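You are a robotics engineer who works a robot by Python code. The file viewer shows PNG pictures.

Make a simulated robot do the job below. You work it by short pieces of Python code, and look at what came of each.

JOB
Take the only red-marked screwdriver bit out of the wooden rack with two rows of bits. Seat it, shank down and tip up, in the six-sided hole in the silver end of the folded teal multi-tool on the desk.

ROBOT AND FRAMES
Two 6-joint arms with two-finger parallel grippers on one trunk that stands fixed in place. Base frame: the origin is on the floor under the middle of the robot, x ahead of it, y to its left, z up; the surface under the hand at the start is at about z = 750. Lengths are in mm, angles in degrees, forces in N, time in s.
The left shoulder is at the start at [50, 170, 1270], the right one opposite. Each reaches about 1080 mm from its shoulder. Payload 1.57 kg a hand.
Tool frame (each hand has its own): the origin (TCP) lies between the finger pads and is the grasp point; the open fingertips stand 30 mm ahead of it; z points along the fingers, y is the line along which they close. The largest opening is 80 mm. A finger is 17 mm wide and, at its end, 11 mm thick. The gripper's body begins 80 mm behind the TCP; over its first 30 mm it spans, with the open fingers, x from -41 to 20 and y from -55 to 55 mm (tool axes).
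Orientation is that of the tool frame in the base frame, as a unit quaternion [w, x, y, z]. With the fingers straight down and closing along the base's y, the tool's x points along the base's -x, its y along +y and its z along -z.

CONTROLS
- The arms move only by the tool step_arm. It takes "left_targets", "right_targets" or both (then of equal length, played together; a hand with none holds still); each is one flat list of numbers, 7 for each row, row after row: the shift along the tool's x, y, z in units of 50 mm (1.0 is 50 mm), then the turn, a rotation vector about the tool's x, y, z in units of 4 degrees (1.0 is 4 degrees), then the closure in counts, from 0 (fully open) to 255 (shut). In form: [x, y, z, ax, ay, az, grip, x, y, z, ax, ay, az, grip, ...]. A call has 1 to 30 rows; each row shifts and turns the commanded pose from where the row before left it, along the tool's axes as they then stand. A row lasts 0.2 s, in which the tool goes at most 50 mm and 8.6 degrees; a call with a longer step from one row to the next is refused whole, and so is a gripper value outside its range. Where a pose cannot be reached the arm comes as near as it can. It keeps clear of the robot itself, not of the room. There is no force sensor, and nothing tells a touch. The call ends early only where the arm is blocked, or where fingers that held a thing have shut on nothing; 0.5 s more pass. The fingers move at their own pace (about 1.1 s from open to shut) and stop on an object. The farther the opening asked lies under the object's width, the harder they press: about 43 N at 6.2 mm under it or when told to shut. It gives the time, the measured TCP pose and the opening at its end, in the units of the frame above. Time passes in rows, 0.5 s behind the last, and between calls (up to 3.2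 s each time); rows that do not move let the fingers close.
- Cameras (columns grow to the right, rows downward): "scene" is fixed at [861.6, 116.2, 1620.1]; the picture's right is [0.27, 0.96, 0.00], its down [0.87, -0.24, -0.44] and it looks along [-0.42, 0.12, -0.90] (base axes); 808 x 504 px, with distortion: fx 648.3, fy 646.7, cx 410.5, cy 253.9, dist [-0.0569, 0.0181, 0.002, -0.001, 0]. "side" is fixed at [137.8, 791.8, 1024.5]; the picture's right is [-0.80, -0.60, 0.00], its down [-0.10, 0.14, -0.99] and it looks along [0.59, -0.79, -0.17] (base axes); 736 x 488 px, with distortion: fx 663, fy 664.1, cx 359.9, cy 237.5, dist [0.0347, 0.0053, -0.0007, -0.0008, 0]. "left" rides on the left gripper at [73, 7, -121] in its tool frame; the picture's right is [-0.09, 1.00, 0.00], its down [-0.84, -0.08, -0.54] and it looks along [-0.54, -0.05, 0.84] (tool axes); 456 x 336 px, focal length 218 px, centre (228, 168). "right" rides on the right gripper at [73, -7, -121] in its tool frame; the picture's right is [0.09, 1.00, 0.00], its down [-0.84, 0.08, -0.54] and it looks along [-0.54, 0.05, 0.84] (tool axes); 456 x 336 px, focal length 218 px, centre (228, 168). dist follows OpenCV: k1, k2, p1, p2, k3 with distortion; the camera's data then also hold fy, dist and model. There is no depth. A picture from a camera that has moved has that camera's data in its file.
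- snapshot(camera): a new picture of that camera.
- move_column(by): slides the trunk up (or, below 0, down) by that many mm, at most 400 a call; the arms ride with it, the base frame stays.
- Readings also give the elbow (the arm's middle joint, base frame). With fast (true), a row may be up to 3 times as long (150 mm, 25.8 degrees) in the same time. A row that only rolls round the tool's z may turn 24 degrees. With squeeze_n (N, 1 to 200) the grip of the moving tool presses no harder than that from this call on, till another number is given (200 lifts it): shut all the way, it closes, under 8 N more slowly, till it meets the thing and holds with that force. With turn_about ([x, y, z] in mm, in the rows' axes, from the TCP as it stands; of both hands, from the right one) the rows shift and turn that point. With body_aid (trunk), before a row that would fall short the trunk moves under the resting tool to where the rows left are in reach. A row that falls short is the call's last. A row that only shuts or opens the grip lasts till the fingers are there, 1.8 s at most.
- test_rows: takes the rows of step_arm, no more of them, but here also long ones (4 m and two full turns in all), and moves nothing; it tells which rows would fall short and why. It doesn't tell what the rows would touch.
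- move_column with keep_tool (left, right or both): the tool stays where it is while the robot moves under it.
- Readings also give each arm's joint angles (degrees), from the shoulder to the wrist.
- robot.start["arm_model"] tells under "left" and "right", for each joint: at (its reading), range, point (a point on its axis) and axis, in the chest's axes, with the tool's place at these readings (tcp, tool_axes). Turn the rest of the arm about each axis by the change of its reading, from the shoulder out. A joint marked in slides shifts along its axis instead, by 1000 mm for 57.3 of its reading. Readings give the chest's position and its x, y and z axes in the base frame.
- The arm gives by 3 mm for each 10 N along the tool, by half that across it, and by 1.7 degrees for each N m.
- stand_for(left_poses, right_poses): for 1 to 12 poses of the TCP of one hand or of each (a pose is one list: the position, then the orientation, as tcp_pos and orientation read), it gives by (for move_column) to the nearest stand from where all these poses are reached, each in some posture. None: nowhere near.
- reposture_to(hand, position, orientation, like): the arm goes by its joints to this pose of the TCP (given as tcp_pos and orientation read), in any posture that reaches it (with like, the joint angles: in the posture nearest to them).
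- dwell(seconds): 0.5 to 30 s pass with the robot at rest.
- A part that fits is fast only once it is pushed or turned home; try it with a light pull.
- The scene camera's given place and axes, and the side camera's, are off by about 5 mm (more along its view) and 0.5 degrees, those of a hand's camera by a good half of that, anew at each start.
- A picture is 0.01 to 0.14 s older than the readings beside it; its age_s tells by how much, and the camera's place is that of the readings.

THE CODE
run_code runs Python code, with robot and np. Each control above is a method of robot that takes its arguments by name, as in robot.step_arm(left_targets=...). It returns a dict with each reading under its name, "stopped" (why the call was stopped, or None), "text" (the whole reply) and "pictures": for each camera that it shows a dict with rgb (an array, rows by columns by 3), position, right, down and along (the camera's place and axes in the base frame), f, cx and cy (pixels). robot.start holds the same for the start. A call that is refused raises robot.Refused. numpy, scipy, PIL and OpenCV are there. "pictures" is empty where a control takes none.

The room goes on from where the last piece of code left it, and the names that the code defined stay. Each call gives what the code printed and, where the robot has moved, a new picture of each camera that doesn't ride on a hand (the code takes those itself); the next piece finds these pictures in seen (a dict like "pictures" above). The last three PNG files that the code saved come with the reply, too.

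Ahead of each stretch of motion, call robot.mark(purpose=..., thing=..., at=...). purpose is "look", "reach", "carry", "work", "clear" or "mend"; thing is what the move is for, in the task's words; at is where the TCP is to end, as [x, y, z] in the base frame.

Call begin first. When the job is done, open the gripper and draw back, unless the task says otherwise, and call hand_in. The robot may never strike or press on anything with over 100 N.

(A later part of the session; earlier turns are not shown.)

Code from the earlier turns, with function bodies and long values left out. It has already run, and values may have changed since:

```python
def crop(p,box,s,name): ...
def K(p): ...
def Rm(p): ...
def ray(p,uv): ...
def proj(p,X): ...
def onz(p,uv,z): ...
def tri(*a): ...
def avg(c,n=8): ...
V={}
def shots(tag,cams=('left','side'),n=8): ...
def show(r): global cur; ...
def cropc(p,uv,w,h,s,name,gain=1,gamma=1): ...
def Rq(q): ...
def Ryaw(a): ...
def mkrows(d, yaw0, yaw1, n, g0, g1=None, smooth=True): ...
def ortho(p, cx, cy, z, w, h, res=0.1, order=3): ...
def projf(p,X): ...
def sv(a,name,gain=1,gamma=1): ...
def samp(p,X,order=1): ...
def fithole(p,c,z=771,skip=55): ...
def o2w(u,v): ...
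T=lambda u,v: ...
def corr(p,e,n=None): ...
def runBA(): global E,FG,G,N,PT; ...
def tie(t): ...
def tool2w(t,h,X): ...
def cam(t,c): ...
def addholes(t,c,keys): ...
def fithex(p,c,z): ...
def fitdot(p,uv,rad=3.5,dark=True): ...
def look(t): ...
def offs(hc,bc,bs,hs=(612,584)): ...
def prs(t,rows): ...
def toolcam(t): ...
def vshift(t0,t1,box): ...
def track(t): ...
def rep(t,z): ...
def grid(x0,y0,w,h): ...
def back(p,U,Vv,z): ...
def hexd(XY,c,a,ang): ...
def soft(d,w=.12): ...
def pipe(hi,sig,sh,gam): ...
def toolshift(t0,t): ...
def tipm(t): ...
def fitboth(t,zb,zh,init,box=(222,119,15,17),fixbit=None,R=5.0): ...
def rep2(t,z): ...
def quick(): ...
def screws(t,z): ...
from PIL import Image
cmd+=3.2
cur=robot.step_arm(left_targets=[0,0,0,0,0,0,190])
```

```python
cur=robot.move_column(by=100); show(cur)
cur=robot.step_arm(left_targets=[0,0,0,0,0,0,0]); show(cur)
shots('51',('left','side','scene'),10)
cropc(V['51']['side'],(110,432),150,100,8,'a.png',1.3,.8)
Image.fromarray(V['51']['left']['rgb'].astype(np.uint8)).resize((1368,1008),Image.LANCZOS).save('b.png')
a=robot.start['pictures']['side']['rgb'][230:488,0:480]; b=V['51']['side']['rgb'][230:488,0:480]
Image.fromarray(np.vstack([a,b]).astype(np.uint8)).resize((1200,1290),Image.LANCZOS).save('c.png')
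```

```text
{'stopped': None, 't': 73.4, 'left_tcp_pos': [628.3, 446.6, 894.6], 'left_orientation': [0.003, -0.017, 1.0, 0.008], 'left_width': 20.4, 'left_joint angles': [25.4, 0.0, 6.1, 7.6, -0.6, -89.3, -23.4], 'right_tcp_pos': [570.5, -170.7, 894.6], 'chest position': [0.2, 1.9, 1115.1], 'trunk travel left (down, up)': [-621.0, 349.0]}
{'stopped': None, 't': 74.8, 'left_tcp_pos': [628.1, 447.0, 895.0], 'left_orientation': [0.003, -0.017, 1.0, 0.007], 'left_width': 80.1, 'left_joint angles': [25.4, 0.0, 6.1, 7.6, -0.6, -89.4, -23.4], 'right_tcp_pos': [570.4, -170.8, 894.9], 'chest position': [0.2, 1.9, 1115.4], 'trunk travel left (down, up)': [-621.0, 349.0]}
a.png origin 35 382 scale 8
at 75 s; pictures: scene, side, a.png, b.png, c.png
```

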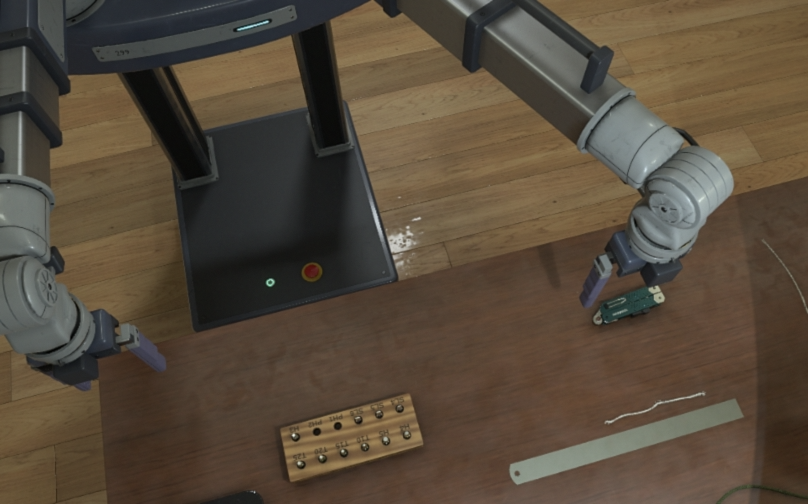

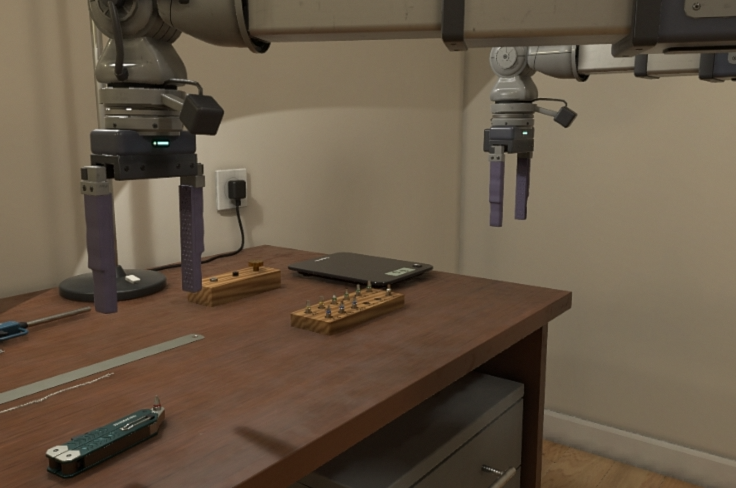

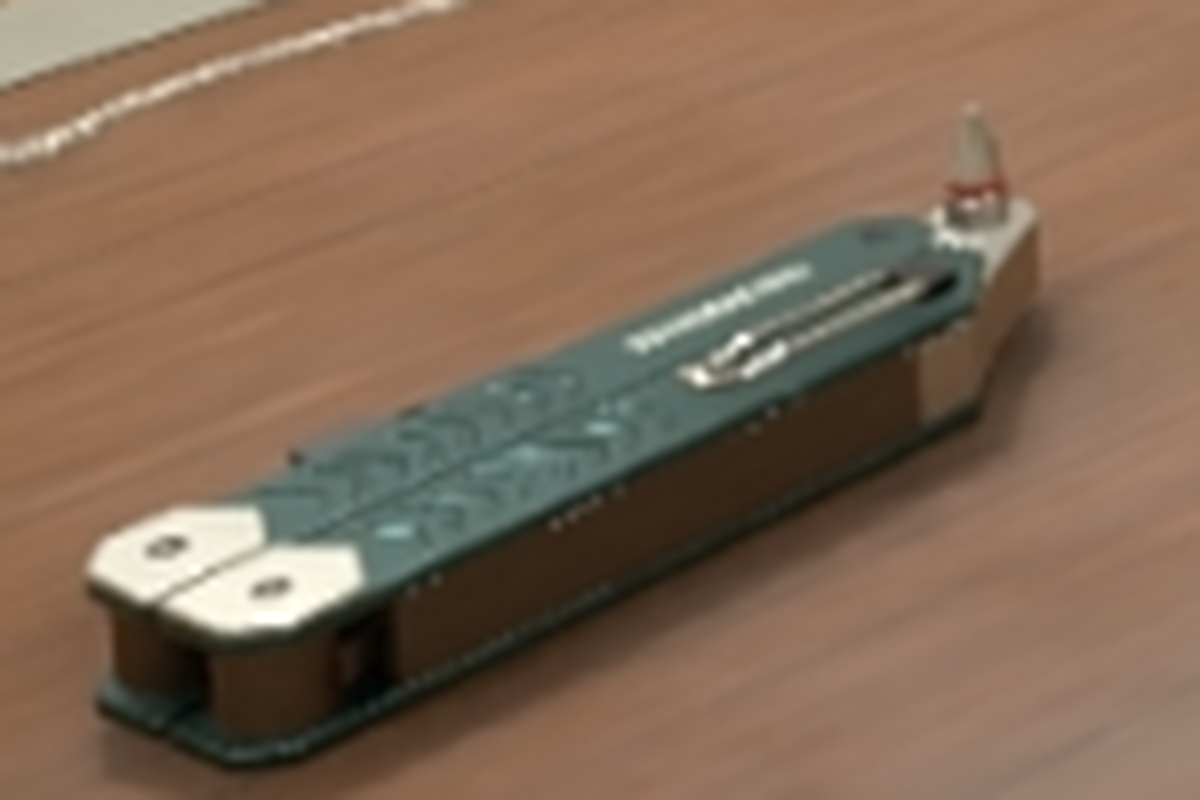

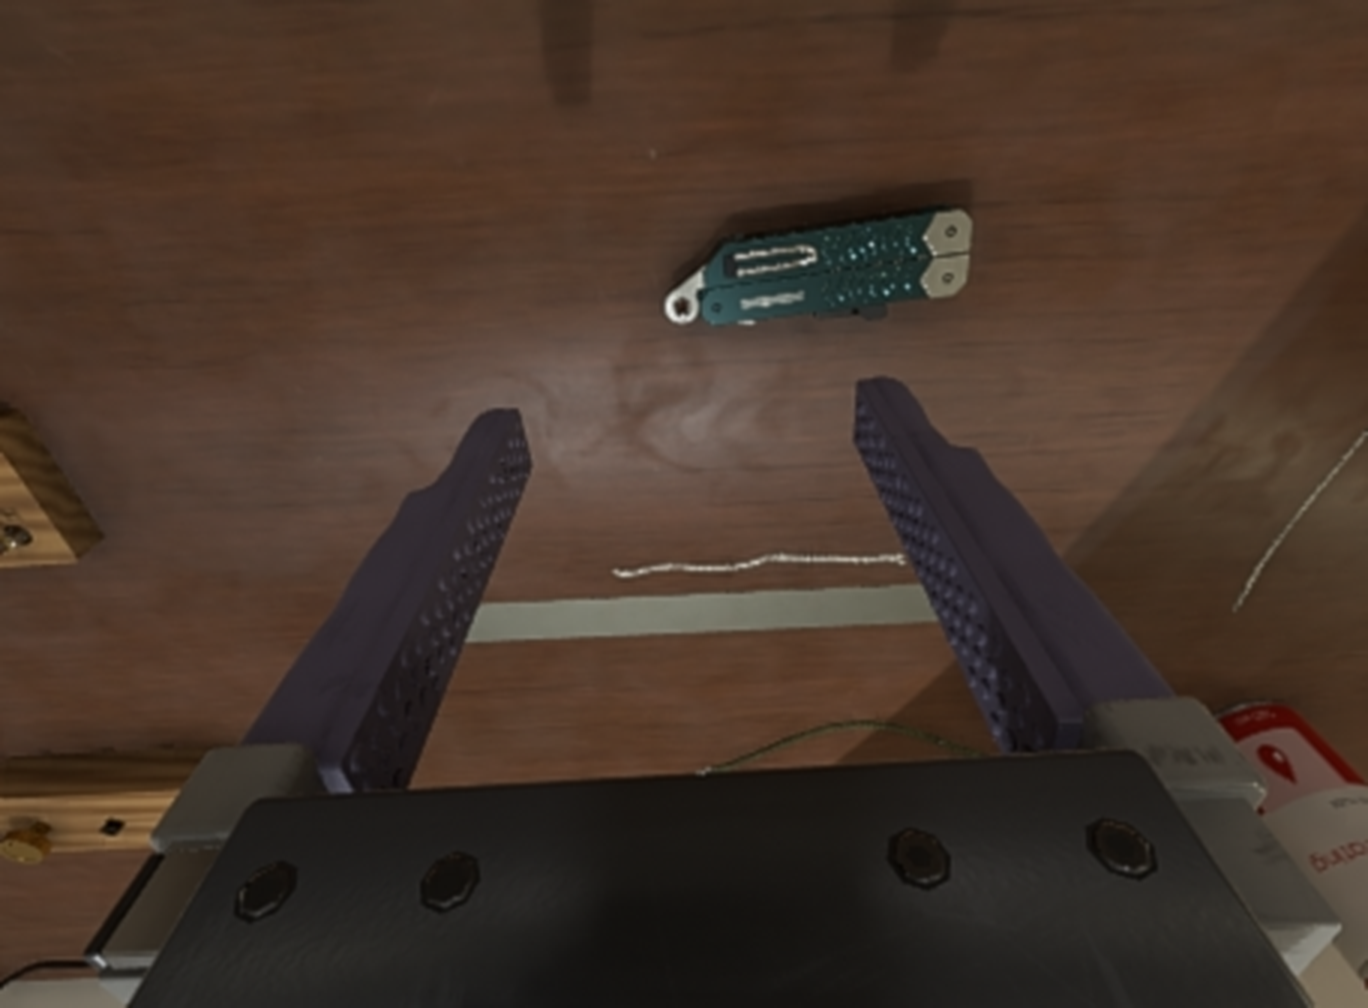

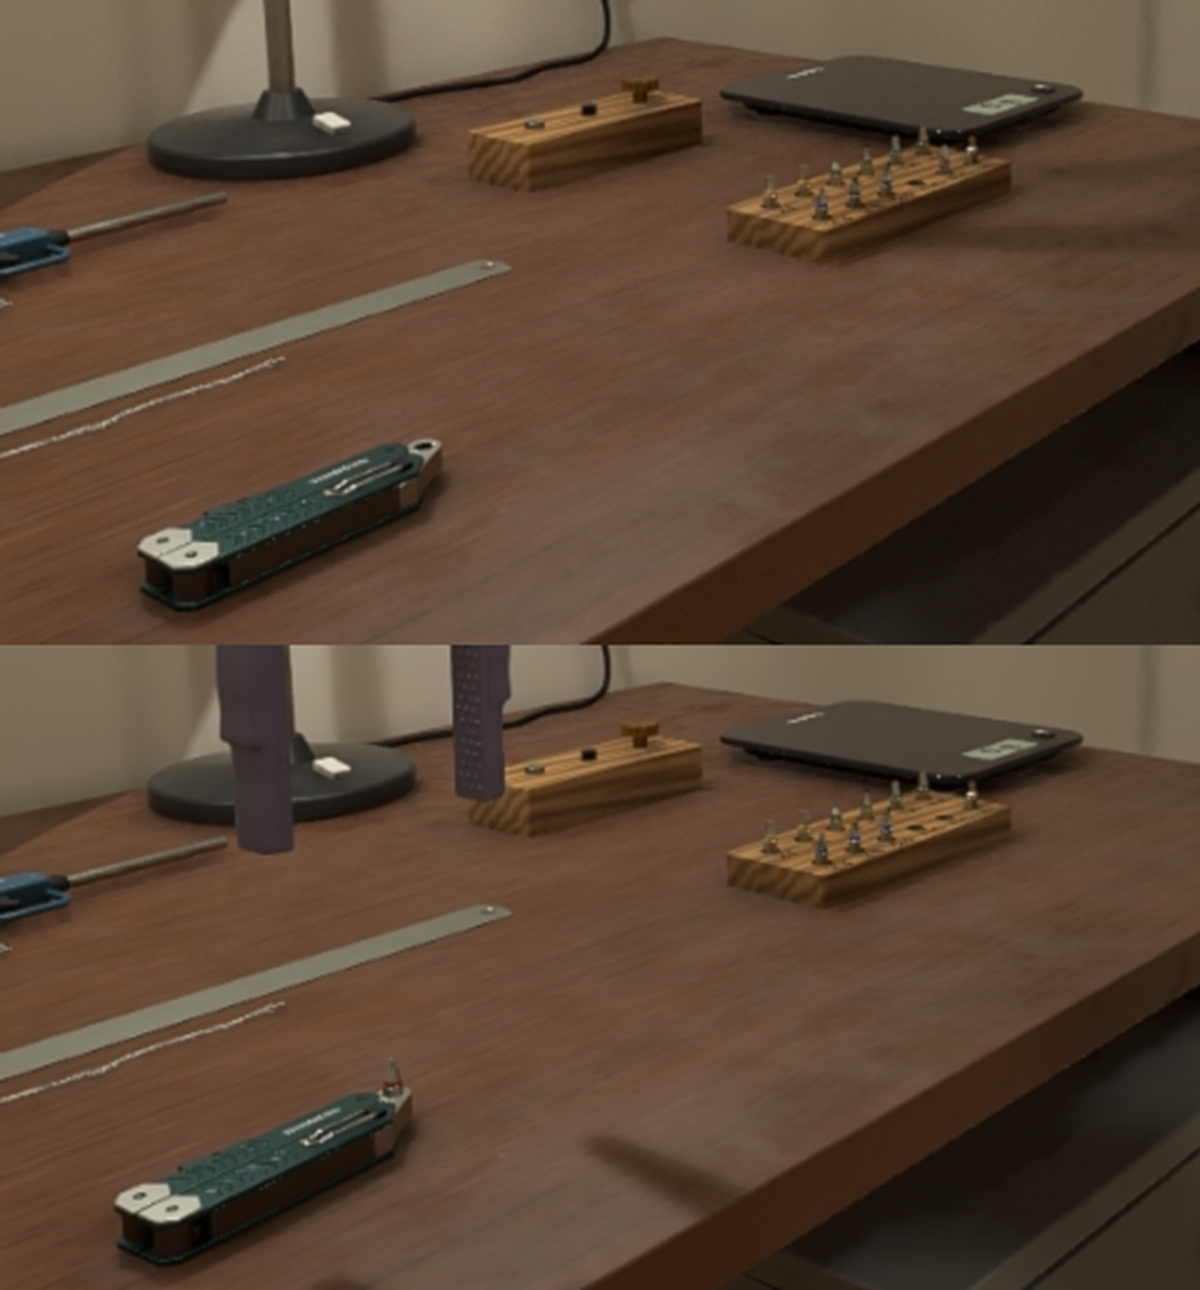

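Request:
hand_in()

```text
Handed in.
```

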